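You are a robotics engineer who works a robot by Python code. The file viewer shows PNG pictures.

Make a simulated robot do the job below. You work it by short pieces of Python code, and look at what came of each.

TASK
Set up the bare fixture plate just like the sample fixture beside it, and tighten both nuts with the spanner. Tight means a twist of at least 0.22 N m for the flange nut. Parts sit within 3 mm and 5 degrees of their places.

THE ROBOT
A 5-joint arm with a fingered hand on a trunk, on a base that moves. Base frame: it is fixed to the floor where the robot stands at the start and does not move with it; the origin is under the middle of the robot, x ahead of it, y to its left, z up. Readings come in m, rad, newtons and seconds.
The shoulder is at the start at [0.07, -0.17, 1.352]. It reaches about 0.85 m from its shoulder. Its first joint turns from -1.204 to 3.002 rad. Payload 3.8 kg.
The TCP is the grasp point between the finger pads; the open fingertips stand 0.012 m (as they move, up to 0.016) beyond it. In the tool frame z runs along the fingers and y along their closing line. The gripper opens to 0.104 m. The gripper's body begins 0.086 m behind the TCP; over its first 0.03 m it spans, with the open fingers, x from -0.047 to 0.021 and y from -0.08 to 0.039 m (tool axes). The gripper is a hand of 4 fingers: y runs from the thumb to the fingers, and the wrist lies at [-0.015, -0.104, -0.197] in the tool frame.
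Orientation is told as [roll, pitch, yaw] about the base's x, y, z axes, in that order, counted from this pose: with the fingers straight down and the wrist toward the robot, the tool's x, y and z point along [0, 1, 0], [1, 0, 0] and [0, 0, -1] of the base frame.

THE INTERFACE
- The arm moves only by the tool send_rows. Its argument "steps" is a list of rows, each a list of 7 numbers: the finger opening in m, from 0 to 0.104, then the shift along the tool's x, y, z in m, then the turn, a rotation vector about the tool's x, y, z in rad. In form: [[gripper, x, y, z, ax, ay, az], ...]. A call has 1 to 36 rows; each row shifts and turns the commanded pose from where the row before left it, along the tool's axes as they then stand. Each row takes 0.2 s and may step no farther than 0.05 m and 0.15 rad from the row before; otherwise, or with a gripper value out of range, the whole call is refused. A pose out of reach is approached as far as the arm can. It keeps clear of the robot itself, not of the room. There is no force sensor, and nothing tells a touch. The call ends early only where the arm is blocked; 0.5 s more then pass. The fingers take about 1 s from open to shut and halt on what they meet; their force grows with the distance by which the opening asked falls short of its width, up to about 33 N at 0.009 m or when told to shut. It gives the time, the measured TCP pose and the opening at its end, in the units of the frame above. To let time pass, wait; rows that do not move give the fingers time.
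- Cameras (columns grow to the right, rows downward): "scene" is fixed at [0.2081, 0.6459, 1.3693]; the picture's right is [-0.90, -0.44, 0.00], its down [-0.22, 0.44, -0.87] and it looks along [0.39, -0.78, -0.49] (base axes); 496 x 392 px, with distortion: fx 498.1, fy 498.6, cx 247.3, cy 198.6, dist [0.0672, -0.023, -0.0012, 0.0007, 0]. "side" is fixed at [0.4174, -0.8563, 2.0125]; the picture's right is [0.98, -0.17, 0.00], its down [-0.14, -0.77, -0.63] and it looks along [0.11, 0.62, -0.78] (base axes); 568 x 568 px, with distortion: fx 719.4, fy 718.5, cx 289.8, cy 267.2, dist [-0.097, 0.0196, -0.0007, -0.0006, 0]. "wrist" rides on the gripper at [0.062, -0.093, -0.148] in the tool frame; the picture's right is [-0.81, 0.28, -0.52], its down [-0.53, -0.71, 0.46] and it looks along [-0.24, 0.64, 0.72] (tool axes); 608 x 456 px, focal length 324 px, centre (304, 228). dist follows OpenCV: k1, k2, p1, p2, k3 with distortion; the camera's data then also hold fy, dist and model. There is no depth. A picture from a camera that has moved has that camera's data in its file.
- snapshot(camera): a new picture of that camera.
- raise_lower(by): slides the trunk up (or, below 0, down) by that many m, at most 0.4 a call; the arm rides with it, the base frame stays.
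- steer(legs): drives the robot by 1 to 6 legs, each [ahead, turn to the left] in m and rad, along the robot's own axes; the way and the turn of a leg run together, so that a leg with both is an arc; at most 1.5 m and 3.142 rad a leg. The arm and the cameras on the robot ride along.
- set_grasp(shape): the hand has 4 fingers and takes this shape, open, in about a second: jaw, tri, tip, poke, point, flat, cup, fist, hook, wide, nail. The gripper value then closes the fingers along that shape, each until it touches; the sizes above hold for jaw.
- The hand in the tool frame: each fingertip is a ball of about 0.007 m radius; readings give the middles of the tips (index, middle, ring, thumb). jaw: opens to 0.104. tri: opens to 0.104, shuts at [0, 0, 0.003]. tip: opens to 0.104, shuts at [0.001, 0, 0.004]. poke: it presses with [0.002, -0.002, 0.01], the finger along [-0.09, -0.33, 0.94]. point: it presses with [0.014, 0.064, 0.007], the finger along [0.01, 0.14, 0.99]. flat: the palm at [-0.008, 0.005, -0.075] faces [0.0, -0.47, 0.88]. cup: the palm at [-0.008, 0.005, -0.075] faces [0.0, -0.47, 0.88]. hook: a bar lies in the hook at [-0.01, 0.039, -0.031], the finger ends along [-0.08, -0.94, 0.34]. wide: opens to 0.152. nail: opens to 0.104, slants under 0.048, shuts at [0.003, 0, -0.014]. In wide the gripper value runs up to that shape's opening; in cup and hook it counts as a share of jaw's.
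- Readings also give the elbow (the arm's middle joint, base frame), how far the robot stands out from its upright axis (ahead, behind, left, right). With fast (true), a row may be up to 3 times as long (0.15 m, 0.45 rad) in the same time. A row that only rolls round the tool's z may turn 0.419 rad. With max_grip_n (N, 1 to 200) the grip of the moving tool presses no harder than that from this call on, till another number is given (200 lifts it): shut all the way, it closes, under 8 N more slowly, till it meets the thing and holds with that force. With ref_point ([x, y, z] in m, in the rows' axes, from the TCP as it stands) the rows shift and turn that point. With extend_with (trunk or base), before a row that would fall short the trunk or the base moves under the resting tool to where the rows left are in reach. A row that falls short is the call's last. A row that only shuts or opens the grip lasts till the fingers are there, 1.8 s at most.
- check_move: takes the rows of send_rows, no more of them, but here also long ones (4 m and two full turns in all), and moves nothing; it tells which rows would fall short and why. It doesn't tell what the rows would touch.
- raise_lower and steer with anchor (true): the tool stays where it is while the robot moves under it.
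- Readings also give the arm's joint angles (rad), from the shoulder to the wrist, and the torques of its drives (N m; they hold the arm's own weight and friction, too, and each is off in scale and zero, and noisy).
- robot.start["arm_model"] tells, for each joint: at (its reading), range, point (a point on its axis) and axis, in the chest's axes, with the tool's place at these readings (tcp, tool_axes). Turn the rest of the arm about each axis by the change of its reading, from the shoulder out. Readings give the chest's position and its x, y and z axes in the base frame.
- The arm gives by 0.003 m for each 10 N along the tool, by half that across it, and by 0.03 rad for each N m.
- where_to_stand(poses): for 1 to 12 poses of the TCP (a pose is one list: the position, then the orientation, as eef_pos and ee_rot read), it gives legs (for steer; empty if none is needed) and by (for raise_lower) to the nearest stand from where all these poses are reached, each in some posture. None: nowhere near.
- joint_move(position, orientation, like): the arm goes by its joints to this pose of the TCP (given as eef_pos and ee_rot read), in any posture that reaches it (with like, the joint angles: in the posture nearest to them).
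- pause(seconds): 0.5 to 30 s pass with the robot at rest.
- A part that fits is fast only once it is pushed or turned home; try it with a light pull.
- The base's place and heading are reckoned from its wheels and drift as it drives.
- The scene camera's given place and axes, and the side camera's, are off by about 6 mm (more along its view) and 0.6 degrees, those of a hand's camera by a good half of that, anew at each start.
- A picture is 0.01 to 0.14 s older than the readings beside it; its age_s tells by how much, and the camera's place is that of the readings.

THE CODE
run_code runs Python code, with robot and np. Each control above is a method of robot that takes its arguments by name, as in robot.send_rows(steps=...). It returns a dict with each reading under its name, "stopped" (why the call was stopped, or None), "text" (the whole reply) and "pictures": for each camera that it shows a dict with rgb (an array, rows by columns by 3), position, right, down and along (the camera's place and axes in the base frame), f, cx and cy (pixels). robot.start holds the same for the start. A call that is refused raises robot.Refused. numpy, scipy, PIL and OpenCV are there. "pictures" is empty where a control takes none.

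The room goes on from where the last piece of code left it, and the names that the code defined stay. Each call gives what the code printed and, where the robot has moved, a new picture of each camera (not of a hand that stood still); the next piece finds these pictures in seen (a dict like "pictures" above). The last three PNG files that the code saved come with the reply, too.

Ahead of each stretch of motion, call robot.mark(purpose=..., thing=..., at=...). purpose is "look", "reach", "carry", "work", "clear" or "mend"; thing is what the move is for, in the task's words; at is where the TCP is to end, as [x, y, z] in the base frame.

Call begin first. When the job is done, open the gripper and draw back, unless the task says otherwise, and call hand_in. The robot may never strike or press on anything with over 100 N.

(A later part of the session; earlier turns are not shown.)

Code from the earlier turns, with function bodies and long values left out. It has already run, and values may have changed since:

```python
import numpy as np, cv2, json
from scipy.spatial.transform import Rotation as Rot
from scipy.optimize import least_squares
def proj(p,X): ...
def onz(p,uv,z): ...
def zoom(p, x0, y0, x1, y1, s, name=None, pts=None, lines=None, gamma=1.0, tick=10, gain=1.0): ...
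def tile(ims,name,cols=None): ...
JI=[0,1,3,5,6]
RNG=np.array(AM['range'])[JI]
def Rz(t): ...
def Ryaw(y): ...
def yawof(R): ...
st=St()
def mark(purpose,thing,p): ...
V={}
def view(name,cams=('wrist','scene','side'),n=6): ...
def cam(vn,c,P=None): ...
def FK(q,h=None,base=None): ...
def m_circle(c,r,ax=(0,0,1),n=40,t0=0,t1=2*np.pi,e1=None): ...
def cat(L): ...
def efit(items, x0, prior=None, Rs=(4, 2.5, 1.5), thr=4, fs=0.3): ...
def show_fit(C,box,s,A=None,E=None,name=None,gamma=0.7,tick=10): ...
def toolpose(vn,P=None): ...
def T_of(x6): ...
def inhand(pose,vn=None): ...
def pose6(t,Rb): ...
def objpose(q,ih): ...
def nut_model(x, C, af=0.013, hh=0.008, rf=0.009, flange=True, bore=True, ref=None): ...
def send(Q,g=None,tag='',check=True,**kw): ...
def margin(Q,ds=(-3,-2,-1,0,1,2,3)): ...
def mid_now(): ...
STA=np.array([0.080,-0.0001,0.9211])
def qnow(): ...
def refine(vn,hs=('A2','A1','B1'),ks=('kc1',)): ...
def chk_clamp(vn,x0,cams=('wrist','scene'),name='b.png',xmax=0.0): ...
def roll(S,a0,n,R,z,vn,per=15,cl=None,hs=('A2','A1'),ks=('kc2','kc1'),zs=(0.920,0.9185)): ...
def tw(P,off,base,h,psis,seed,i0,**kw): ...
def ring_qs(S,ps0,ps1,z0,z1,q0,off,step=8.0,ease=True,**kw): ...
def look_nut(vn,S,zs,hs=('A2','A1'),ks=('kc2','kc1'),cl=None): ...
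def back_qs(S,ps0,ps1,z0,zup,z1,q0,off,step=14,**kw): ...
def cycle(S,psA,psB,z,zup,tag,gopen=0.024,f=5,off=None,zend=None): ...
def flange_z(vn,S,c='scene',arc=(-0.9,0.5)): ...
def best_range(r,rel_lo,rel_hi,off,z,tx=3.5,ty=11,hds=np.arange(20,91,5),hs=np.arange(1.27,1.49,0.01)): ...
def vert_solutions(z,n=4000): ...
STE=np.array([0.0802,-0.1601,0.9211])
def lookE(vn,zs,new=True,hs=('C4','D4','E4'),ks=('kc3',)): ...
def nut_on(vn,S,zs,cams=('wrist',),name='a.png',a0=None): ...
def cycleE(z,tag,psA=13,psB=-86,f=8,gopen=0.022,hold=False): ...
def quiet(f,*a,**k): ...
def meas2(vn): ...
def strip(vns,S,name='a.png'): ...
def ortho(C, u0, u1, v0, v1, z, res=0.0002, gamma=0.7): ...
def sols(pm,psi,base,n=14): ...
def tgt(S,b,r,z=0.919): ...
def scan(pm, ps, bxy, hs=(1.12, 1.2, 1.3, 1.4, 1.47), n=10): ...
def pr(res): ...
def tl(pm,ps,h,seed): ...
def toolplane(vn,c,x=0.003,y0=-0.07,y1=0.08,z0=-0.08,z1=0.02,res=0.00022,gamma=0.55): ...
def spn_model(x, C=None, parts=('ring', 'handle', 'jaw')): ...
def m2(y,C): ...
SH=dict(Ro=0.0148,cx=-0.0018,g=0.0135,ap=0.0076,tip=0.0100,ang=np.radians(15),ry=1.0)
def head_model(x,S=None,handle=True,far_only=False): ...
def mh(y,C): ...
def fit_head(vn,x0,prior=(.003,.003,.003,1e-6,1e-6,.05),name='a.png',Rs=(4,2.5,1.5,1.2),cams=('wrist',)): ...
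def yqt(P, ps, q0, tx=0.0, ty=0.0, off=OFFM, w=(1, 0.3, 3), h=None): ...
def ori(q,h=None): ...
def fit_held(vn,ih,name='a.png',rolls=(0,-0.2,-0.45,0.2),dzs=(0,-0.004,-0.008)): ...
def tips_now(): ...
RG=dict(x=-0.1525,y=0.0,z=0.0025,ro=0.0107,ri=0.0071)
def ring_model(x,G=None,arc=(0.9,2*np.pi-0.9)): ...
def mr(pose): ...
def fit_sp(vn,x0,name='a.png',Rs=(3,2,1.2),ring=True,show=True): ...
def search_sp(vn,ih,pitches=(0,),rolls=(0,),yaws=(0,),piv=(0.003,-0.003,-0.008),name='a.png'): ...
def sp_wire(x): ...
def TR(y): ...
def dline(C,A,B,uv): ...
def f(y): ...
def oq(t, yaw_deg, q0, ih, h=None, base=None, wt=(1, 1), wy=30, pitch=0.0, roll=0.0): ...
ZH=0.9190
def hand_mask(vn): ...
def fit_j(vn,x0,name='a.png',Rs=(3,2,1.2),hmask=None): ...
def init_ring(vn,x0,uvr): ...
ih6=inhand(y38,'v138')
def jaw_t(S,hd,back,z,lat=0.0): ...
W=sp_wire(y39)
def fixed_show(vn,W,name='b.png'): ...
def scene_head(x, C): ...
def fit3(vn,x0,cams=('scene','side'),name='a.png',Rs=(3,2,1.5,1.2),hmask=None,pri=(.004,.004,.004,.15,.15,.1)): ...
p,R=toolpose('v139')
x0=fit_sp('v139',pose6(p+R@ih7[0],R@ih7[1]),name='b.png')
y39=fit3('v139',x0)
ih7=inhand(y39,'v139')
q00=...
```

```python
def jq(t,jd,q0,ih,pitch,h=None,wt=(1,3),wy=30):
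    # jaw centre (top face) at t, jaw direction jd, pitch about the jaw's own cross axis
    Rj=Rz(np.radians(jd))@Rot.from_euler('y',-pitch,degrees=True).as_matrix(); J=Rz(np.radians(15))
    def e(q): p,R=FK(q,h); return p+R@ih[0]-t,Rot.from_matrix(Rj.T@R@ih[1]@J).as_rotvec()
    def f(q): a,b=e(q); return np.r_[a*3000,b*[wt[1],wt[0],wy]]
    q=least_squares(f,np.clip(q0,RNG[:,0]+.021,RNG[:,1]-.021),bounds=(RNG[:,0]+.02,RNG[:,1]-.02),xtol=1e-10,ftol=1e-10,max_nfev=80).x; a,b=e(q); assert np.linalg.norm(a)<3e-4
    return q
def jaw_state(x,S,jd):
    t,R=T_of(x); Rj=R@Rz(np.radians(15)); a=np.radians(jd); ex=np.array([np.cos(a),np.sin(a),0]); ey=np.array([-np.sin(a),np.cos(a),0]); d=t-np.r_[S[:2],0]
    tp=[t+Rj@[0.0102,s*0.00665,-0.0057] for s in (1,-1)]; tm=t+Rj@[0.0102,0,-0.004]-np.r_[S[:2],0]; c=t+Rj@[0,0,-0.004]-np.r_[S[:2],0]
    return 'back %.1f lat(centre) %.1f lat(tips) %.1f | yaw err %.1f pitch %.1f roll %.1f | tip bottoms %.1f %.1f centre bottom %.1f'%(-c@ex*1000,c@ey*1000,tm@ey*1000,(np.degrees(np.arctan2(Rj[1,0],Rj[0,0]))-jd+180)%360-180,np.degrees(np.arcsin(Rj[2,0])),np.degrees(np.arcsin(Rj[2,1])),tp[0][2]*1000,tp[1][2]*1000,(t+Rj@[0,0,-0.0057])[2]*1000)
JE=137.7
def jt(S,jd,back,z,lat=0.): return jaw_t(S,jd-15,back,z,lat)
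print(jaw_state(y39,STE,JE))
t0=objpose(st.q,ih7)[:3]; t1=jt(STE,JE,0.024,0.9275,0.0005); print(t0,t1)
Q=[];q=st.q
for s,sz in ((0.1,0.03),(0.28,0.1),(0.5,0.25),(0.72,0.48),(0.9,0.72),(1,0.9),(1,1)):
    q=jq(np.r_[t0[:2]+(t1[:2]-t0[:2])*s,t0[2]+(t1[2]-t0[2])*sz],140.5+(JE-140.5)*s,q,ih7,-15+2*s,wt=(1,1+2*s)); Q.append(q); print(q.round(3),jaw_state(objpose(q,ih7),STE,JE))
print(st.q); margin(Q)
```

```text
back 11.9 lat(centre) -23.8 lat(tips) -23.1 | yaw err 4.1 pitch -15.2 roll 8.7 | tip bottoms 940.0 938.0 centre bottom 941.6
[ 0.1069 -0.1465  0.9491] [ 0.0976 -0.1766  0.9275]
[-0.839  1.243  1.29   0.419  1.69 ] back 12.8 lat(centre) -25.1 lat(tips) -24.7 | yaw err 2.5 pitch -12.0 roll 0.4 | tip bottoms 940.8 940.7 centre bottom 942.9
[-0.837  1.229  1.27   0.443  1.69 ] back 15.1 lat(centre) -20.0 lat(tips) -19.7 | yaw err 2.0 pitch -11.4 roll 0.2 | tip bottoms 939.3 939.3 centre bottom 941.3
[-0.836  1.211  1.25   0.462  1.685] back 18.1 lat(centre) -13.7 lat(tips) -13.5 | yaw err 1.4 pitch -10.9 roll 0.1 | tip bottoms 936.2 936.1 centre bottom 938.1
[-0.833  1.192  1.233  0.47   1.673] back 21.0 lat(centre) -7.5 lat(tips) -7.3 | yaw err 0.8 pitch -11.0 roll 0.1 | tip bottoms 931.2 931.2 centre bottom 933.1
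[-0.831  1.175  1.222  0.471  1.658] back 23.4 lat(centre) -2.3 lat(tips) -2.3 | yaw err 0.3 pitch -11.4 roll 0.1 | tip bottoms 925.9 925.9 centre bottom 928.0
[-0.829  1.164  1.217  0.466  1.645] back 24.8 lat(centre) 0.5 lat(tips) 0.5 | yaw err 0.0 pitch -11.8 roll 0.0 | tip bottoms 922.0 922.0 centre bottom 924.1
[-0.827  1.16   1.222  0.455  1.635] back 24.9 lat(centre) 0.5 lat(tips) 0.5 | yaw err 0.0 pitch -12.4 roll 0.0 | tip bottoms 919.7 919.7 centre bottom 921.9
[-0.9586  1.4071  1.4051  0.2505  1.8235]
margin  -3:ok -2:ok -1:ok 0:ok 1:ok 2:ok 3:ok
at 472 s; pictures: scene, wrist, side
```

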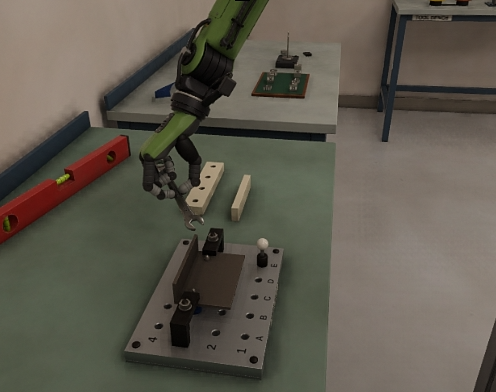

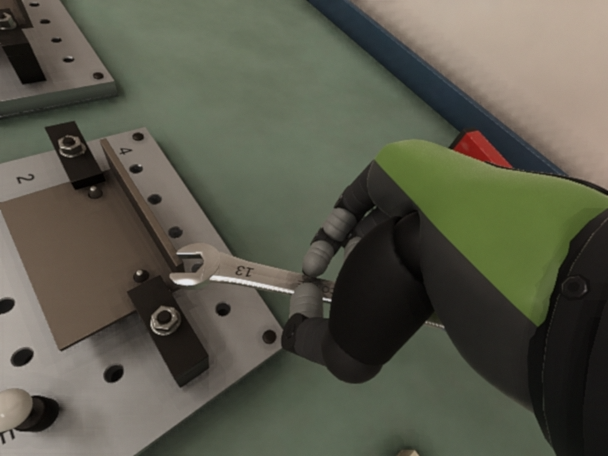

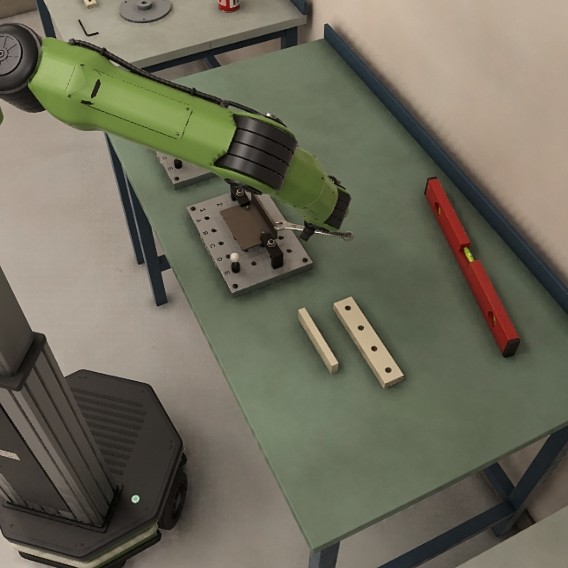

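```python
def blend(qb,ih,ss,sz=None):
    qa=st.q.copy(); ta=objpose(qa,ih)[:3]; tb=objpose(qb,ih)[:3]; sz=ss if sz is None else sz; Q=[]
    for s,z in zip(ss,sz):
        qi=qa+(qb-qa)*s; t=np.r_[ta[:2]+(tb[:2]-ta[:2])*s,ta[2]+(tb[2]-ta[2])*z]
        def f(q): p,R=FK(q); return np.r_[(p+R@ih[0]-t)*1000,q-qi]
        Q.append(least_squares(f,qi,xtol=1e-10,ftol=1e-10).x)
    return np.array(Q)
qb=Q[-1]; Q=blend(qb,ih7,(0.05,0.16,0.31,0.48,0.65,0.8,0.91,0.97,1),(0.0,0.04,0.12,0.25,0.43,0.63,0.82,0.94,1))
for q in Q: print(q.round(3),jaw_state(objpose(q,ih7),STE,JE))
margin(Q); send(Q,0,tag='hover at the E3 nut'); view('v140'); print(st.r['fingertips'],ori(qnow()))
refine('v140',hs=('E4','D4','C4','B4','E2','D1','C1'),ks=('kc3','kc2'))
p,R=toolpose('v140'); y40=fit3('v140',pose6(p+R@ih7[0],R@ih7[1])); print(jaw_state(y40,STE,JE))
```

```text
[-0.953  1.397  1.396  0.266  1.815] back 12.3 lat(centre) -26.0 lat(tips) -25.3 | yaw err 4.3 pitch -15.1 roll 8.4 | tip bottoms 941.9 940.0 centre bottom 943.6
[-0.941  1.372  1.376  0.293  1.795] back 13.8 lat(centre) -23.0 lat(tips) -22.3 | yaw err 4.1 pitch -14.5 roll 7.4 | tip bottoms 941.0 939.3 centre bottom 942.7
[-0.923  1.338  1.35   0.329  1.767] back 15.7 lat(centre) -18.8 lat(tips) -18.1 | yaw err 3.7 pitch -13.9 roll 6.2 | tip bottoms 939.2 937.8 centre bottom 941.0
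[-0.902  1.297  1.32   0.365  1.736] back 18.0 lat(centre) -14.0 lat(tips) -13.5 | yaw err 3.1 pitch -13.3 roll 4.7 | tip bottoms 936.3 935.3 centre bottom 938.2
[-0.879  1.255  1.289  0.399  1.704] back 20.2 lat(centre) -9.3 lat(tips) -8.9 | yaw err 2.3 pitch -12.9 roll 3.1 | tip bottoms 932.3 931.6 centre bottom 934.2
[-0.858  1.216  1.261  0.426  1.675] back 22.2 lat(centre) -5.1 lat(tips) -4.8 | yaw err 1.5 pitch -12.6 roll 1.8 | tip bottoms 927.9 927.5 centre bottom 929.9
[-0.842  1.186  1.24   0.443  1.653] back 23.7 lat(centre) -2.0 lat(tips) -1.9 | yaw err 0.7 pitch -12.4 roll 0.8 | tip bottoms 923.7 923.5 centre bottom 925.8
[-0.832  1.169  1.228  0.451  1.641] back 24.5 lat(centre) -0.3 lat(tips) -0.3 | yaw err 0.2 pitch -12.4 roll 0.3 | tip bottoms 921.1 921.0 centre bottom 923.2
[-0.827  1.16   1.222  0.455  1.635] back 24.9 lat(centre) 0.5 lat(tips) 0.5 | yaw err 0.0 pitch -12.4 roll 0.0 | tip bottoms 919.7 919.7 centre bottom 921.9
margin  -3:ok -2:ok -1:ok 0:ok 1:ok 2:ok 3:NO
[hover at the E3 nut] t=474.7 stop=None eef=[0.6192, 0.0495, 0.9318] open=0.0056 dq=[-0.0037  0.0036 -0.0015  0.0018  0.0071] chest=[0.0168, 0.0044, 1.4373] odo=[0.0198, 0.0046, 1.198]
   reached-planned mm [ 0.  -1.3  0.4]
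[[0.003, 0.0087, -0.013], [-0.0097, -0.0034, -0.0579], [-0.0252, -0.0051, -0.064], [0.0018, -0.014, -0.0155]] ('yaw 33.1 tilt', array([-2.7, 22.8]), 'thumb-index dz -1.0')
{'E4': ((-2.51, -0.21), False), 'D4': ((0.81, 0.1), True), 'C4': ((1.28, 0.55), False), 'B4': ((0.86, 0.2), False), 'E2': ((0.04, -0.44), True), 'kc3': ((-0.04, -0.38), True), 'kc2': ((-0.2, -0.35), True)}
D [-0.0001  0.0004 -0.0002 -0.      0.0003 -0.0005]
v140 head [ 0.0978 -0.1781  0.9264] yaw 123.4 pitch(head up) -12.4 roll -3.0 res 0.21 | in hand [57.1 -5.9 29.3] [ -0.6 -35.1   0. ]
back 26.0 lat(centre) 1.4 lat(tips) 1.6 | yaw err 0.7 pitch -12.7 roll 0.3 | tip bottoms 918.6 918.6 centre bottom 920.8
at 475 s; pictures: scene, wrist, side, a.png
```

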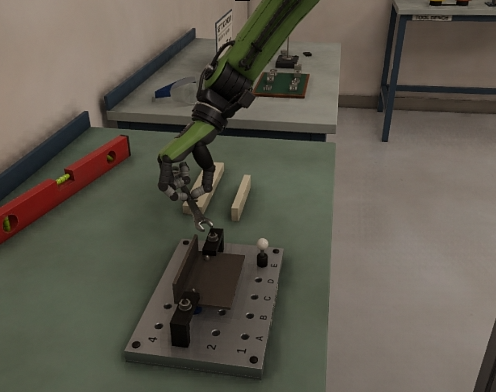

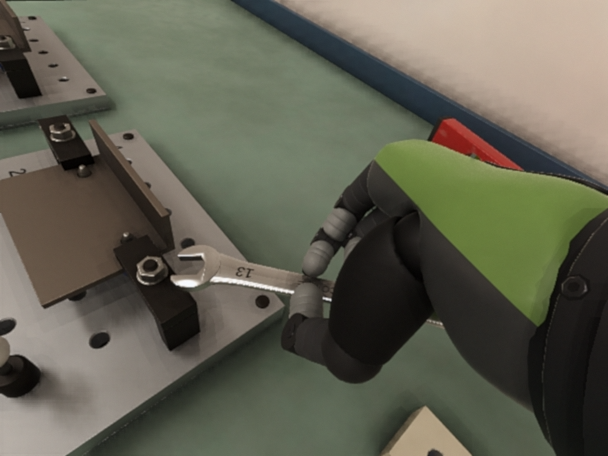

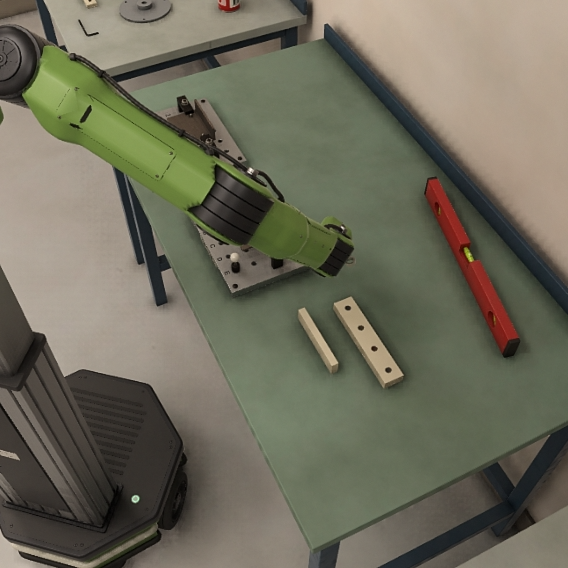

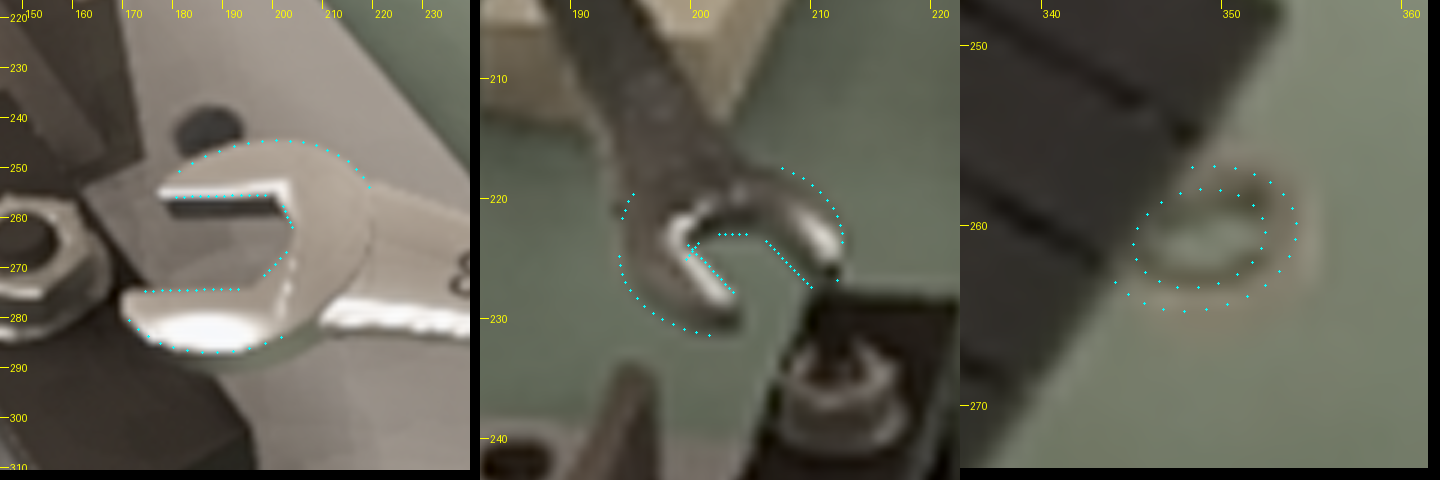

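```python
def nut_fit(vn,S,a0,z=0.9182,name=None,mask=None):
    C=cam(vn,'wrist'); ref=np.r_[S[:2],z,0,0,0]
    def mod(x,C): return cat([nut_model(np.r_[x[0],x[1],z,0,0,x[2]],C,bore=False,af=0.0132),m_circle(np.r_[x[0],x[1],z],0.004,n=16,t0=0,t1=2*np.pi)])
    def mod2(x,C): return nut_model(np.r_[x[0],x[1],z,0,0,x[2]],C,bore=False,af=0.0132)
    y=efit([(C,mod2,mask)],[S[0],S[1],np.radians(a0)],[.002,.002,.2],Rs=(2,1.5,1.2),thr=2.5); print(vn,'nut offset',((y[:2]-S[:2])*1000).round(2),'flats %.1f res %.2f'%(np.degrees(y[2])%60,efit.res)); nut_fit.A=mod2(y,C)[0]; return y
def move_jaw(vn,x,S,jd,back,zt,lat,ss,pitch=None,tag='',**kw):
    # correct from the measured pose x: shift the commanded jaw by (wanted - measured)
    ih=inhand(x,vn); t,R=T_of(x); Rj=R@Rz(np.radians(15)); pit=np.degrees(np.arcsin(Rj[2,0])) if pitch is None else pitch
    want=jt(S,jd,back-0.004*np.sin(np.radians(-pit)),zt-0.0102*np.sin(np.radians(pit))+0.0057*np.cos(np.radians(pit)),lat)
    xc=objpose(st.q,ih); off=xc[:3]-t; off=off*0.7
    qb=jq(want+off,jd,st.q,ih,pit); Q=blend(qb,ih,ss); print('offset',(off*1000).round(1),'planned',jaw_state(objpose(qb,ih)-np.r_[off,0,0,0],S,jd)); margin(Q)
    send(Q,0,tag=tag,**kw); return ih
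nE=nut_fit('v140',STE,47.7)
ih8=move_jaw('v140',y40,np.r_[nE[:2]],JE,0.017,0.9143,0.0007,(0.15,0.4,0.7,0.92,1),tag='up to the nut'); view('v141')
refine('v141',hs=('D4','C4','B4','E2','D1','C1'),ks=('kc3','kc2'))
p,R=toolpose('v141'); y41=fit3('v141',pose6(p+R@ih8[0],R@ih8[1]),cams=('scene',)); nE1=nut_fit('v141',STE,47.7); print(jaw_state(y41,nE1,JE))
C=cam('v141','wrist'); show_fit(C,(130,220,240,310),10,np.vstack([nut_fit.A,head_model(y41,handle=False)[0]]),name='b.png')
```

```text
v140 nut offset [0.13 0.05] flats 49.5 res 0.19
offset [-0.   0.6 -0.3] planned back 17.0 lat(centre) 0.7 lat(tips) 0.7 | yaw err 0.0 pitch -12.4 roll 0.0 | tip bottoms 914.4 914.3 centre bottom 916.5
margin  -3:ok -2:ok -1:ok 0:ok 1:ok 2:ok 3:NO
[up to the nut] t=476.1 stop=None eef=[0.6121, 0.0537, 0.9273] open=0.0056 dq=[-0.0009 -0.0001 -0.0062  0.0088  0.0006] chest=[0.016, 0.0049, 1.4377] odo=[0.0198, 0.0046, 1.198]
   reached-planned mm [-0.1 -1.6  0.5]
{'D4': ((0.65, 0.62), False), 'C4': ((3.22, 1.31), False), 'B4': ((2.95, -1.3), False), 'E2': ((-0.25, 0.14), True), 'D1': ((0.11, 0.18), False), 'kc3': ((-0.24, -0.25), True), 'kc2': ((-0.02, 0.81), True)}
D [ 0.0002  0.0002 -0.0002 -0.0014 -0.0008  0.0002]
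v141 head [ 0.0919 -0.172   0.922 ] yaw 124.0 pitch(head up) -11.4 roll -2.6 res 0.18 | in hand [57.1 -5.7 29.7] [ -1.8 -34.6   1. ]
v141 nut offset [0.34 0.18] flats 50.0 res 0.19
back 17.3 lat(centre) 1.4 lat(tips) 1.6 | yaw err 1.4 pitch -11.7 roll 0.4 | tip bottoms 914.4 914.3 centre bottom 916.4
at 476 s; pictures: scene, wrist, side, a.png, b.png
```

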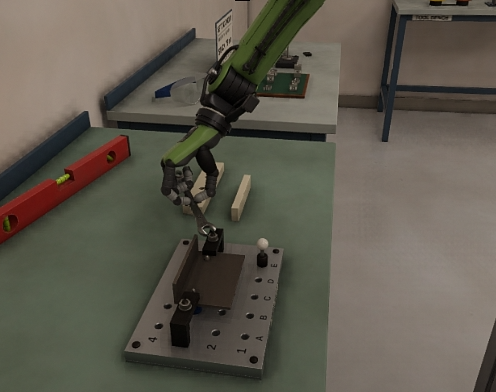

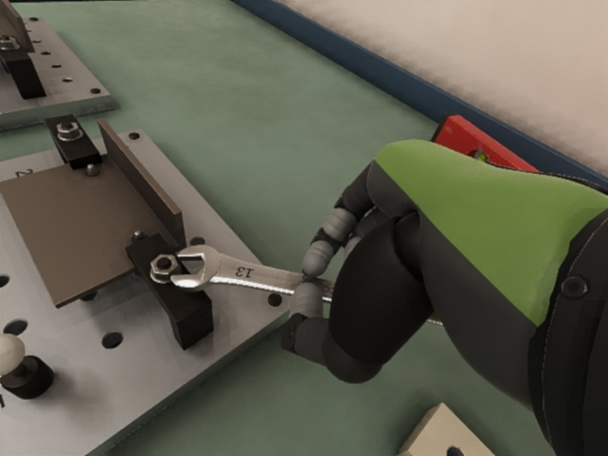

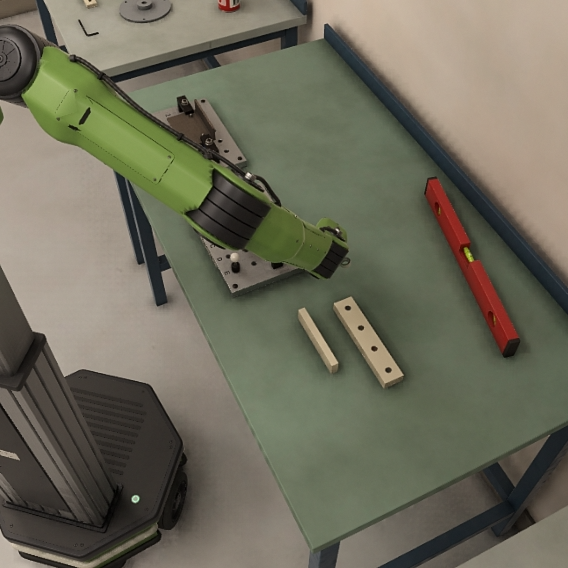

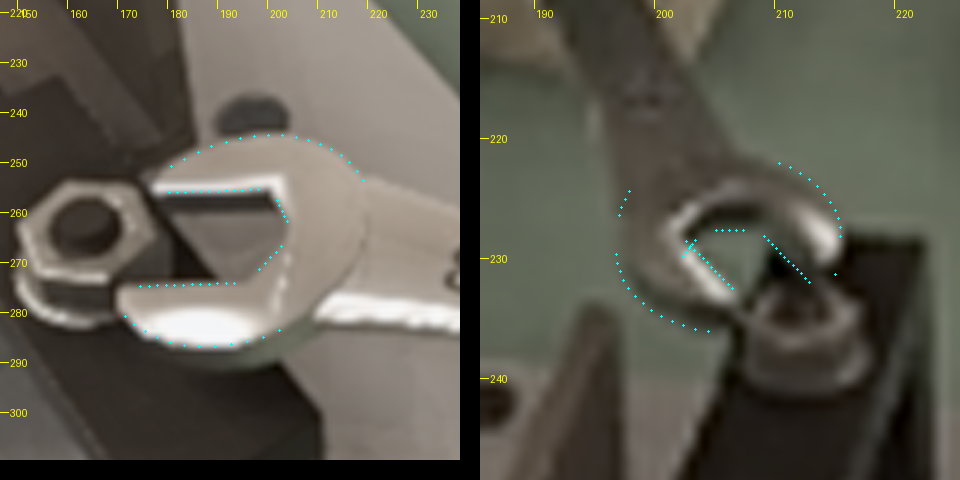

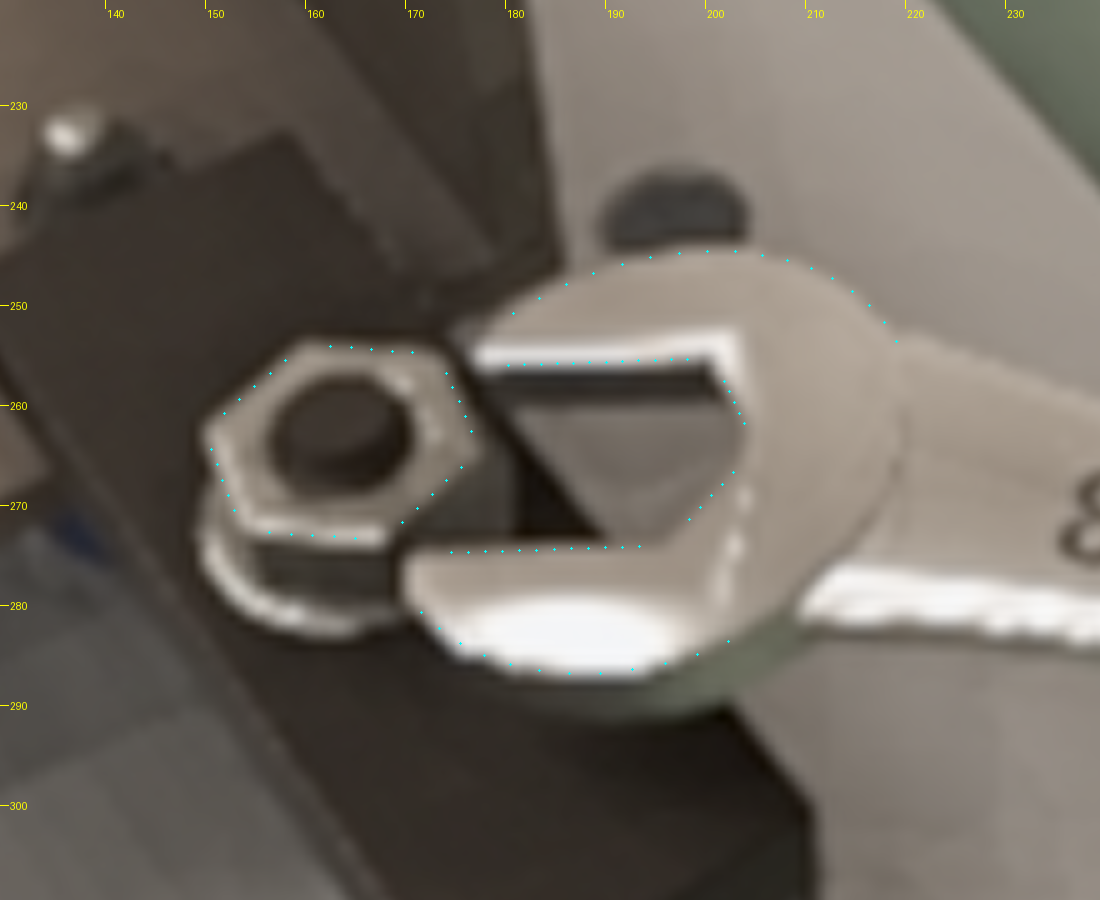

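```python
JE=139.2; mark('work','second flange nut',FK(st.q)[0]+[-0.013,0.011,0])
ih8=move_jaw('v141',y41,nE1,JE,0.0,0.9136,0.0006,(0.06,0.16,0.28,0.42,0.58,0.74,0.88,0.97,1),tag='jaw onto the nut'); view('v142'); print(st.r['fingertips'],st.r['joint torques'],V['v141']['r']['joint torques'])
refine('v142',hs=('D4','E2','D1','C1'),ks=('kc3','kc2'))
p,R=toolpose('v142'); y42=fit3('v142',pose6(p+R@ih8[0],R@ih8[1]),cams=('scene',)); print(jaw_state(y42,nE1,JE))
C=cam('v142','wrist'); tile([zoom(C,150,225,240,305,8,gamma=.7),zoom(cam('v142','scene'),190,210,235,250,16,gamma=.5)],'b.png')
```

```text
offset [-0.  1. -0.] planned back -0.1 lat(centre) 0.6 lat(tips) 0.6 | yaw err 0.0 pitch -10.4 roll 0.0 | tip bottoms 913.8 913.8 centre bottom 915.6
margin  -3:ok -2:ok -1:ok 0:ok 1:ok 2:ok 3:NO
[jaw onto the nut] t=478.2 stop=None eef=[0.5968, 0.061, 0.9252] open=0.0056 dq=[ 0.0009 -0.0023 -0.0031 -0.0026 -0.0033] chest=[0.0182, 0.0045, 1.4391] odo=[0.0198, 0.0046, 1.198]
   reached-planned mm [ 0.6 -1.6  0.4]
[[0.0048, 0.0083, -0.0132], [-0.0097, -0.0034, -0.0579], [-0.0252, -0.0051, -0.064], [0.0018, -0.014, -0.0155]] [0.2, 9.47, -0.01, 0.98, 0.05, 0.86, 0.06] [0.27, 10.21, -0.17, -0.28, 0.1, 0.49, 0.02]
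{'D4': ((1.16, 1.11), True), 'E2': ((0.07, 0.36), True), 'D1': ((0.06, 0.67), False), 'C1': ((-0.03, 1.19), True), 'kc3': ((-2.03, 0.13), False), 'kc2': ((-0.07, 1.44), True)}
D [-0.0003 -0.0001 -0.0009 -0.0007 -0.0006 -0.0014]
v142 head [ 0.0804 -0.1605  0.9197] yaw 123.8 pitch(head up) -11.4 roll -3.7 res 0.22 | in hand [56.5 -5.5 30.2] [ -1.5 -35.6   0. ]
back 1.2 lat(centre) 0.5 lat(tips) 0.4 | yaw err -0.5 pitch -12.0 roll -0.6 | tip bottoms 911.9 912.1 centre bottom 914.1
at 478 s; pictures: scene, wrist, side, a.png, b.png
```

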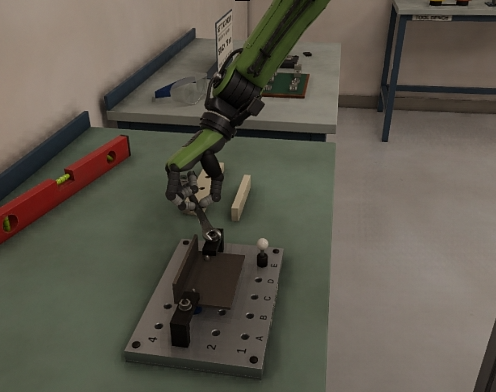

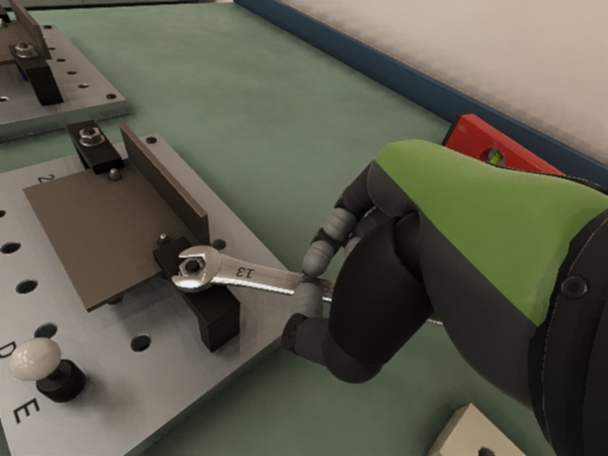

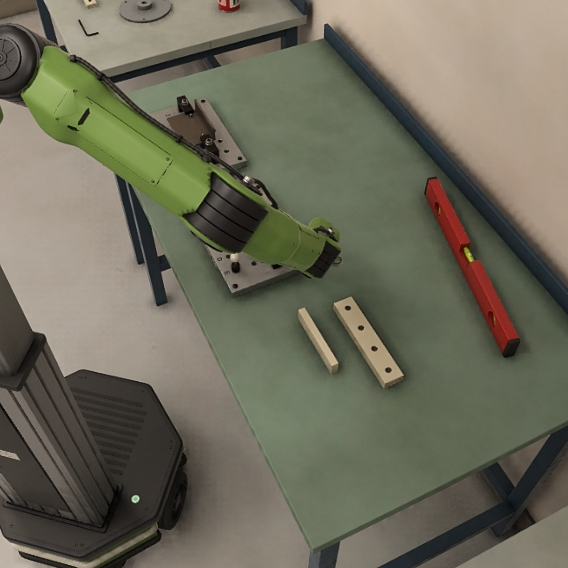

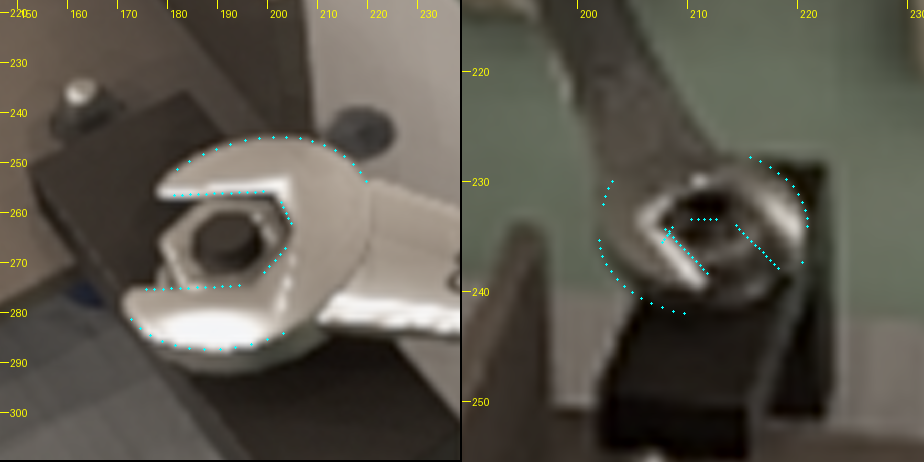

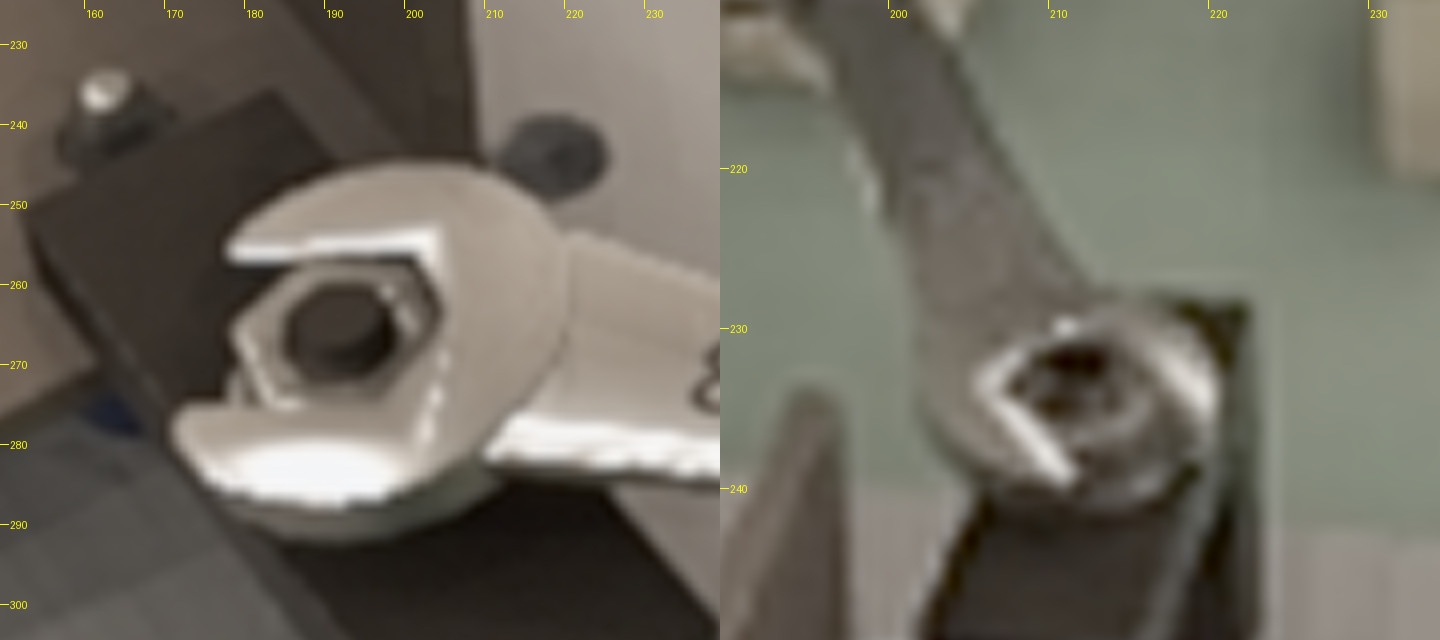

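```python
GP=np.array([0.003,-0.003,-0.0065])
def grip_q(S,beta,r,z,q0,ty=15.,tx=0.,dpsi=-2.0,w=(3,0.5,2),h=None):
    P=np.r_[S[0]+r*np.cos(np.radians(beta)),S[1]+r*np.sin(np.radians(beta)),z]
    Rt=Ryaw(np.radians(beta+90+dpsi))@Rot.from_euler('y',ty,degrees=True).as_matrix()@Rot.from_euler('x',tx,degrees=True).as_matrix(); Rf=Ryaw(np.radians(beta+90+dpsi))
    def f(q): p1,R1=FK(q,h); return np.r_[(p1+R1@GP-P)*1000,np.array(w)*(Rf.T@Rot.from_matrix(R1@Rt.T).as_rotvec())*10]
    return least_squares(f,np.clip(q0,RNG[:,0]+.011,RNG[:,1]-.011),bounds=(RNG[:,0]+.01,RNG[:,1]-.01),xtol=1e-10,ftol=1e-10).x
def gstate(p,R,S):
    G=p+R@GP; d=G[:2]-S[:2]; b=np.degrees(np.arctan2(d[1],d[0])); return 'beta %.1f r %.1f z %.1f | hand dpsi %.1f ty %.1f tx %.1f'%(b,np.linalg.norm(d)*1000,G[2]*1000,(np.degrees(yawof(R))-b-90+180)%360-180,np.degrees(np.arcsin(R[2,0])),-np.degrees(np.arcsin(R[2,1]))),b,np.linalg.norm(d),G[2]
print('true',gstate(*toolpose('v142'),STE)[0]); print('cmd ',gstate(*FK(st.q),STE)[0])
a,b=inhand(y42,'v142'); print('G along the spanner',(GP-a)@b)
for h in (st.h,):
    q=st.q
    for be in (-56,-61,-66,-71,-76,-81,-86):
        q=grip_q(STE,be,0.0645,0.9185,q,ty=18,h=h); print(q.round(2),gstate(*FK(q,h),STE)[0])
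```

```text
true beta -55.9 r 64.4 z 931.2 | hand dpsi -1.7 ty 24.3 tx -2.9
cmd  beta -55.2 r 62.9 z 933.1 | hand dpsi -2.1 ty 24.6 tx -2.9
G along the spanner [-0.0649 -0.0007 -0.0014]
[-0.87  1.16  1.44  0.09  1.56] beta -56.0 r 64.5 z 918.5 | hand dpsi -2.4 ty 12.9 tx -0.5
[-0.85  1.12  1.37  0.22  1.67] beta -61.0 r 64.5 z 918.5 | hand dpsi -1.8 ty 20.6 tx 0.2
[-0.82  1.07  1.28  0.37  1.76] beta -66.0 r 64.5 z 918.4 | hand dpsi -0.9 ty 29.1 tx 0.6
[-0.76  0.99  1.16  0.53  1.83] beta -70.9 r 64.5 z 918.4 | hand dpsi 0.1 ty 38.1 tx 0.7
[-0.68  0.91  1.02  0.72  1.9 ] beta -75.9 r 64.5 z 918.4 | hand dpsi 1.4 ty 47.7 tx 0.6
[-0.58  0.82  0.83  0.93  1.96] beta -80.9 r 64.5 z 918.4 | hand dpsi 2.6 ty 58.0 tx 0.1
[-0.4   0.72  0.53  1.21  2.02] beta -85.9 r 64.6 z 918.3 | hand dpsi 2.7 ty 69.8 tx -1.0
at 478 s; pictures: none, as the robot has not moved
```

```python
for w,ty in (((2,1.5,1),14),((2,2,1),14),((1,2,1),14),((3,3,1),16)):
    print(w); q=grip_q(STE,-56,0.0645,0.9185,st.q,ty=14,w=w)
    for be in (-56,-61,-66,-71,-76,-81,-86,-96):
        q=grip_q(STE,be,0.0645,0.9185,q,ty=ty,w=w); print('  ',q.round(2),gstate(*FK(q),STE)[0])
```

```text
(2, 1.5, 1)
   [-0.87  1.15  1.43  0.11  1.57] beta -56.0 r 64.5 z 918.5 | hand dpsi -2.9 ty 13.7 tx -0.5
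   [-0.89  1.17  1.45  0.09  1.63] beta -61.0 r 64.5 z 918.5 | hand dpsi -0.0 ty 14.5 tx 1.2
   [-0.92  1.18  1.47  0.05  1.69] beta -65.9 r 64.5 z 918.4 | hand dpsi 2.5 ty 14.9 tx 3.2
   [-0.95  1.21  1.52 -0.03  1.78] beta -70.9 r 64.5 z 918.3 | hand dpsi 3.6 ty 14.1 tx 5.5
   [-0.99  1.23  1.66 -0.33  1.93] beta -75.9 r 64.4 z 918.3 | hand dpsi -2.9 ty 9.2 tx 6.7
   [-0.98  1.21  1.72 -0.49  2.  ] beta -80.9 r 64.4 z 918.4 | hand dpsi -5.9 ty 7.7 tx 6.0
   [-0.97  1.18  1.77 -0.6   2.06] beta -85.9 r 64.4 z 918.4 | hand dpsi -6.8 ty 7.5 tx 5.4
   [-0.95  1.12  1.83 -0.76  2.14] beta -96.0 r 64.4 z 918.5 | hand dpsi -6.7 ty 8.1 tx 4.5
(2, 2, 1)
   [-0.86  1.15  1.43  0.11  1.57] beta -56.0 r 64.5 z 918.5 | hand dpsi -3.0 ty 13.8 tx -0.6
   [-0.89  1.17  1.45  0.08  1.63] beta -61.0 r 64.5 z 918.5 | hand dpsi 0.0 ty 14.3 tx 1.3
   [-0.92  1.19  1.48  0.04  1.69] beta -65.9 r 64.5 z 918.4 | hand dpsi 2.4 ty 14.5 tx 3.2
   [-0.95  1.21  1.52 -0.03  1.78] beta -70.9 r 64.5 z 918.3 | hand dpsi 3.6 ty 14.2 tx 5.5
   [-0.99  1.24  1.61 -0.22  1.92] beta -75.9 r 64.4 z 918.3 | hand dpsi -0.4 ty 11.7 tx 7.6
   [-0.99  1.22  1.71 -0.44  2.05] beta -80.9 r 64.4 z 918.3 | hand dpsi -6.3 ty 9.6 tx 7.1
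   [-0.99  1.2   1.76 -0.57  2.11] beta -85.9 r 64.4 z 918.4 | hand dpsi -8.0 ty 9.2 tx 6.4
   [-0.96  1.13  1.83 -0.74  2.2 ] beta -95.9 r 64.4 z 918.5 | hand dpsi -8.0 ty 9.6 tx 5.3
(1, 2, 1)
   [-0.86  1.15  1.42  0.12  1.56] beta -56.0 r 64.5 z 918.5 | hand dpsi -2.4 ty 13.9 tx -0.9
   [-0.9   1.17  1.46  0.05  1.65] beta -61.0 r 64.5 z 918.5 | hand dpsi -1.3 ty 14.1 tx 1.8
   [-0.93  1.2   1.51 -0.02  1.75] beta -66.0 r 64.5 z 918.5 | hand dpsi -0.8 ty 14.1 tx 4.3
   [-0.96  1.22  1.55 -0.1   1.85] beta -71.0 r 64.5 z 918.4 | hand dpsi -0.9 ty 13.8 tx 6.5
   [-0.99  1.24  1.6  -0.19  1.96] beta -76.0 r 64.5 z 918.4 | hand dpsi -1.5 ty 13.3 tx 8.2
   [-1.01  1.25  1.65 -0.29  2.06] beta -81.0 r 64.5 z 918.4 | hand dpsi -2.5 ty 12.7 tx 9.2
   [-1.02  1.24  1.7  -0.4   2.14] beta -86.0 r 64.5 z 918.4 | hand dpsi -3.7 ty 12.1 tx 9.3
   [-1.01  1.19  1.79 -0.61  2.25] beta -96.0 r 64.5 z 918.5 | hand dpsi -4.8 ty 11.8 tx 8.2
(3, 3, 1)
   [-0.86  1.14  1.41  0.14  1.6 ] beta -56.0 r 64.5 z 918.5 | hand dpsi -4.3 ty 15.8 tx -0.5
   [-0.88  1.15  1.42  0.14  1.62] beta -61.0 r 64.5 z 918.5 | hand dpsi 0.4 ty 16.2 tx 0.6
   [-0.9   1.16  1.43  0.14  1.64] beta -65.9 r 64.5 z 918.4 | hand dpsi 5.1 ty 16.5 tx 1.7
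   [-0.92  1.17  1.44  0.14  1.67] beta -70.9 r 64.5 z 918.3 | hand dpsi 9.7 ty 16.9 tx 2.8
   [-0.93  1.18  1.45  0.13  1.69] beta -75.8 r 64.4 z 918.2 | hand dpsi 14.2 ty 17.2 tx 4.0
   [-0.95  1.19  1.47  0.12  1.72] beta -80.8 r 64.4 z 918.0 | hand dpsi 18.5 ty 17.4 tx 5.3
   [-0.98  1.21  1.49  0.09  1.76] beta -85.7 r 64.3 z 917.9 | hand dpsi 22.3 ty 17.5 tx 6.7
   [-0.94  1.1   1.84 -0.81  2.27] beta -95.9 r 64.4 z 918.5 | hand dpsi -14.9 ty 11.6 tx 5.0
at 478 s; pictures: none, as the robot has not moved
```

```python
WS=(2,2,1)
def gblend(qb,ss,off=GP):
    qa=st.q.copy(); P=lambda q:FK(q)[0]+FK(q)[1]@off; ta,tb=P(qa),P(qb); Q=[]
    for s in ss:
        qi=qa+(qb-qa)*s; Q.append(least_squares(lambda q:np.r_[(P(q)-(ta+(tb-ta)*s))*1000,q-qi],qi,xtol=1e-10,ftol=1e-10).x)
    return np.array(Q)
def wrench(r=None):
    r=r or st.r; return np.array(r['joint torques'])[JI]
def sp_now(vn,S,ih,hs,ks,pitches=(0,),yaws=(0,),rolls=(0,),name='a.png'):
    view(vn); quiet(refine,vn,hs=hs,ks=ks)
    y=quiet(search_sp,vn,ih,pitches=pitches,rolls=rolls,yaws=yaws,piv=GP,name='c.png')
    # the jaw's centre is on the nut: tie it there
    C=cam(vn,'wrist'); x0=y.copy(); x0[:2]=S[:2]; x0[:3]=np.ravel(onz(C,proj(C,y[:3])[0],0.9185))
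    y=efit([(C,lambda x,C:head_model(x,handle=False),None)],x0,[.002,.002,.001,.2,.2,.1],Rs=(2,1.2),thr=3); t,R=T_of(y); i2=inhand(y,vn)
    print(vn,'handle bearing %.1f'%((np.degrees(y[5])+360)%360-180),jaw_state(y,S,np.degrees(y[5])+15),'res %.2f'%efit.res); print('    in hand',(i2[0]*1000).round(1),np.degrees([i2[1][1,0],np.arcsin(-i2[1][2,0]),-i2[1][2,1]]).round(1))
    print('    true',gstate(*toolpose(vn),S)[0]); print('    cmd ',gstate(*FK(st.q),S)[0]); print('    torques',wrench(),'tips',np.array(st.r['fingertips'])[[0,3]].tolist())
    u,w=proj(C,y[:3])[0].astype(int); tile([zoom(C,u-45,w-45,u+175,w+85,5,gamma=.7,tick=20)],name); return y
qb=grip_q(STE,-55.5,0.0633,0.9200,st.q,ty=14,w=WS); Q=gblend(qb,(0.08,0.22,0.4,0.6,0.78,0.92,1)); margin(Q)
send(Q,0,tag='level the spanner')
y43=sp_now('v143',STE,inhand(y42,'v142'),('D4','E2','D1','C1'),('kc3','kc2'),pitches=np.arange(9,26,1.5),yaws=np.arange(-4.5,5,1.5),rolls=(-8,0,8))
```

```text
margin  -3:ok -2:ok -1:ok 0:ok 1:ok 2:ok 3:NO
[level the spanner] t=480.1 stop=None eef=[0.5971, 0.0614, 0.9131] open=0.0 dq=[ 0.0068 -0.0049 -0.0347  0.0691  0.0092] chest=[0.0177, 0.0047, 1.4387] odo=[0.0198, 0.0046, 1.198]
   reached-planned mm [ 0.4 -0.5  1.7]
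v143 handle bearing -79.3 back 0.5 lat(centre) -6.6 lat(tips) -7.4 | yaw err -5.3 pitch -33.5 roll -14.4 | tip bottoms 897.5 900.9 centre bottom 904.8 res 0.34
    in hand [62.1 -0.  23.5] [ 23.2 -42.3 -24.1]
    true beta -55.6 r 64.1 z 921.8 | hand dpsi -2.3 ty 16.0 tx -1.0
    cmd  beta -55.5 r 63.3 z 919.6 | hand dpsi -2.9 ty 13.8 tx -0.5
    torques [0.47 9.54 0.15 0.42 0.05] tips [[0.0051, 0.0033, -0.014], [0.0035, -0.0082, -0.0148]]
at 480 s; pictures: scene, wrist, side, c.png, a.png
```

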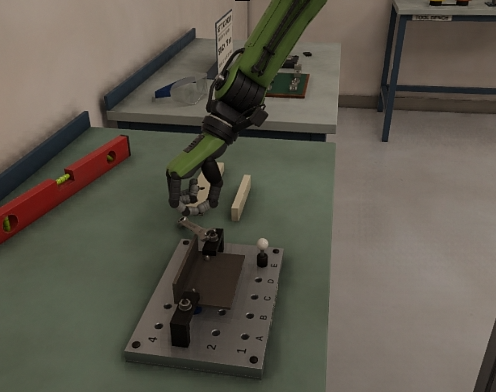

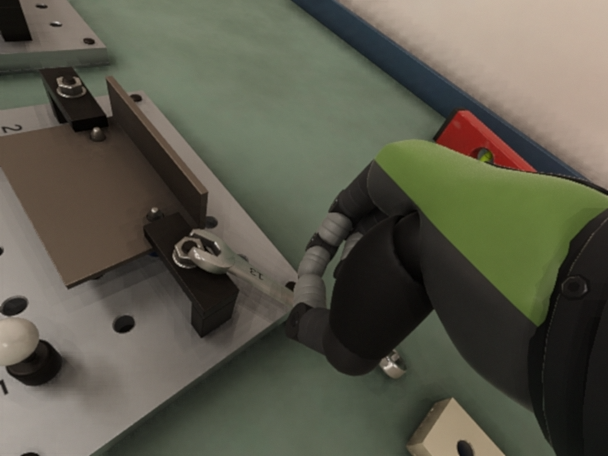

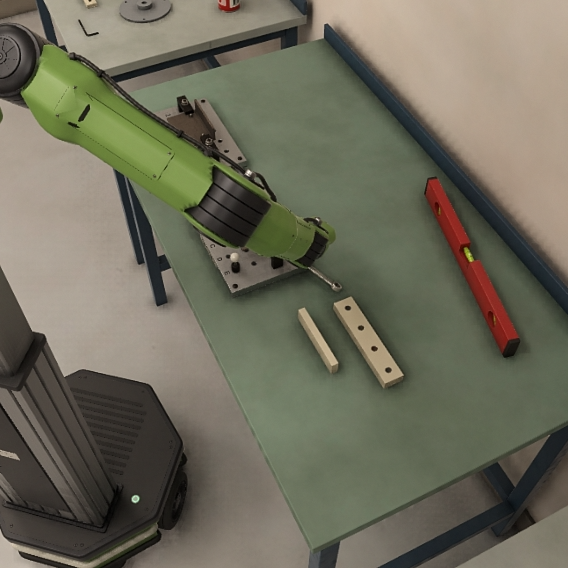

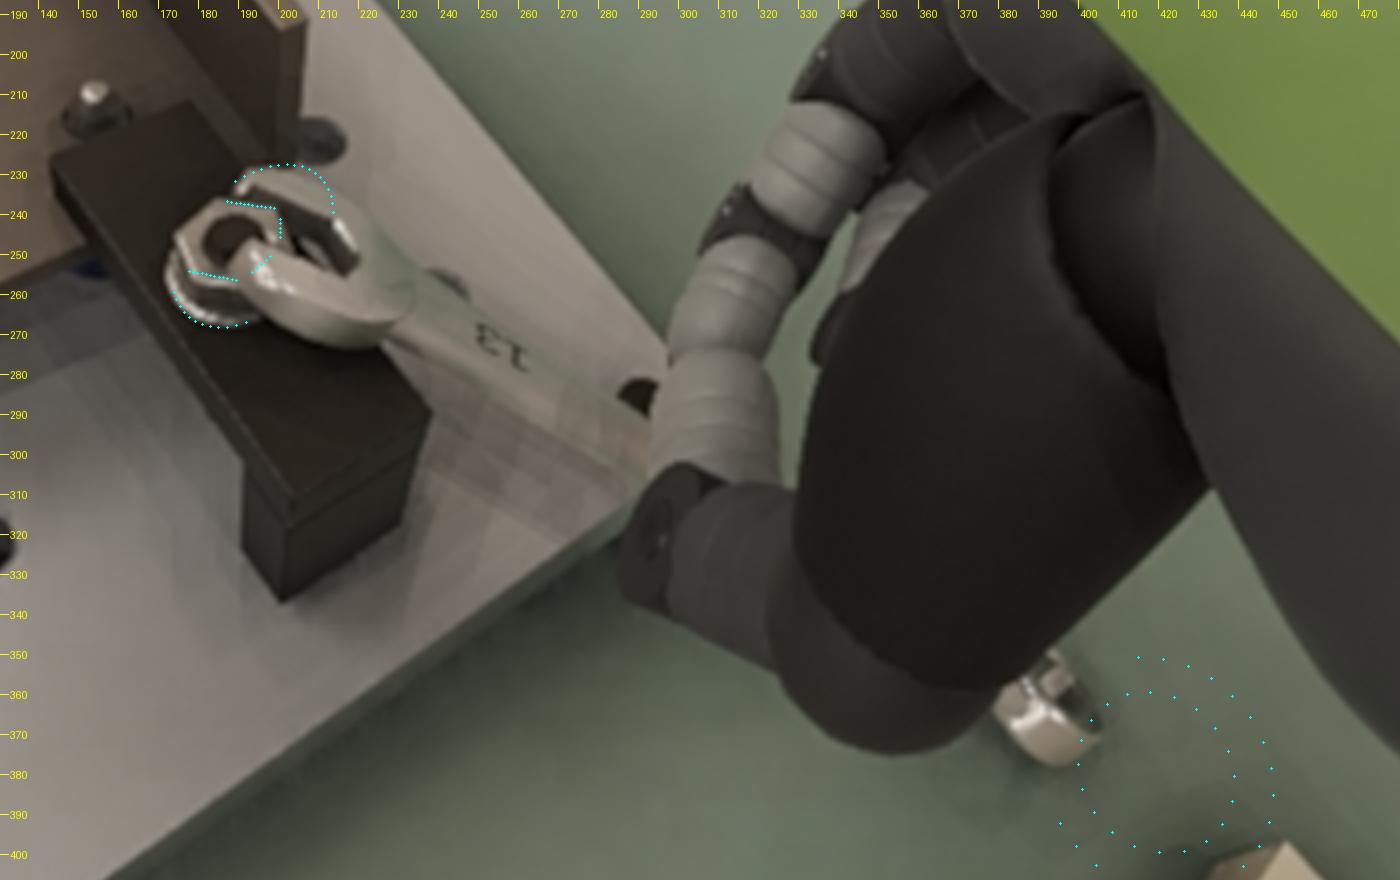

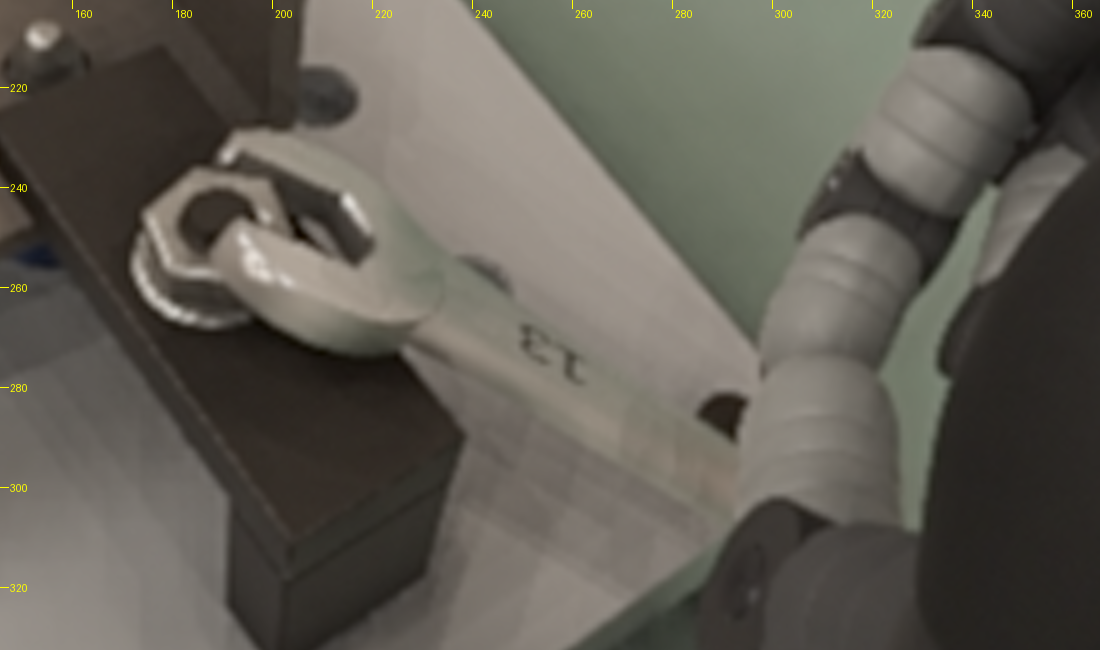

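```python
import inspect
print(SH,RG,WS)
C=cam('v143','wrist'); zoom(C,0,0,608,456,2.5,'a.png',gamma=.7,tick=50)
C=cam('v143','scene'); zoom(C,150,150,280,250,9,'b.png',gamma=.6)
C=cam('v143','side'); zoom(C,280,200,400,320,9,'c.png',gamma=.6)
```

```text
{'Ro': np.float64(0.014907760168606012), 'cx': np.float64(-0.0015758322563824835), 'g': np.float64(0.013229916886457548), 'ap': np.float64(0.007600000197106732), 'tip': 0.01, 'ang': np.float64(0.2647798250412836), 'ry': np.float64(0.9976140086047116), 'hf': 0.007, 'hn': 0.007, 'tap': 0.015, 'hzf': -0.0012, 'hzn': -0.0025} {'x': -0.1513, 'y': -0.0003, 'z': 0.002, 'ro': 0.0103, 'ri': 0.007} (2, 2, 1)
at 480 s; pictures: a.png, b.png, c.png
```

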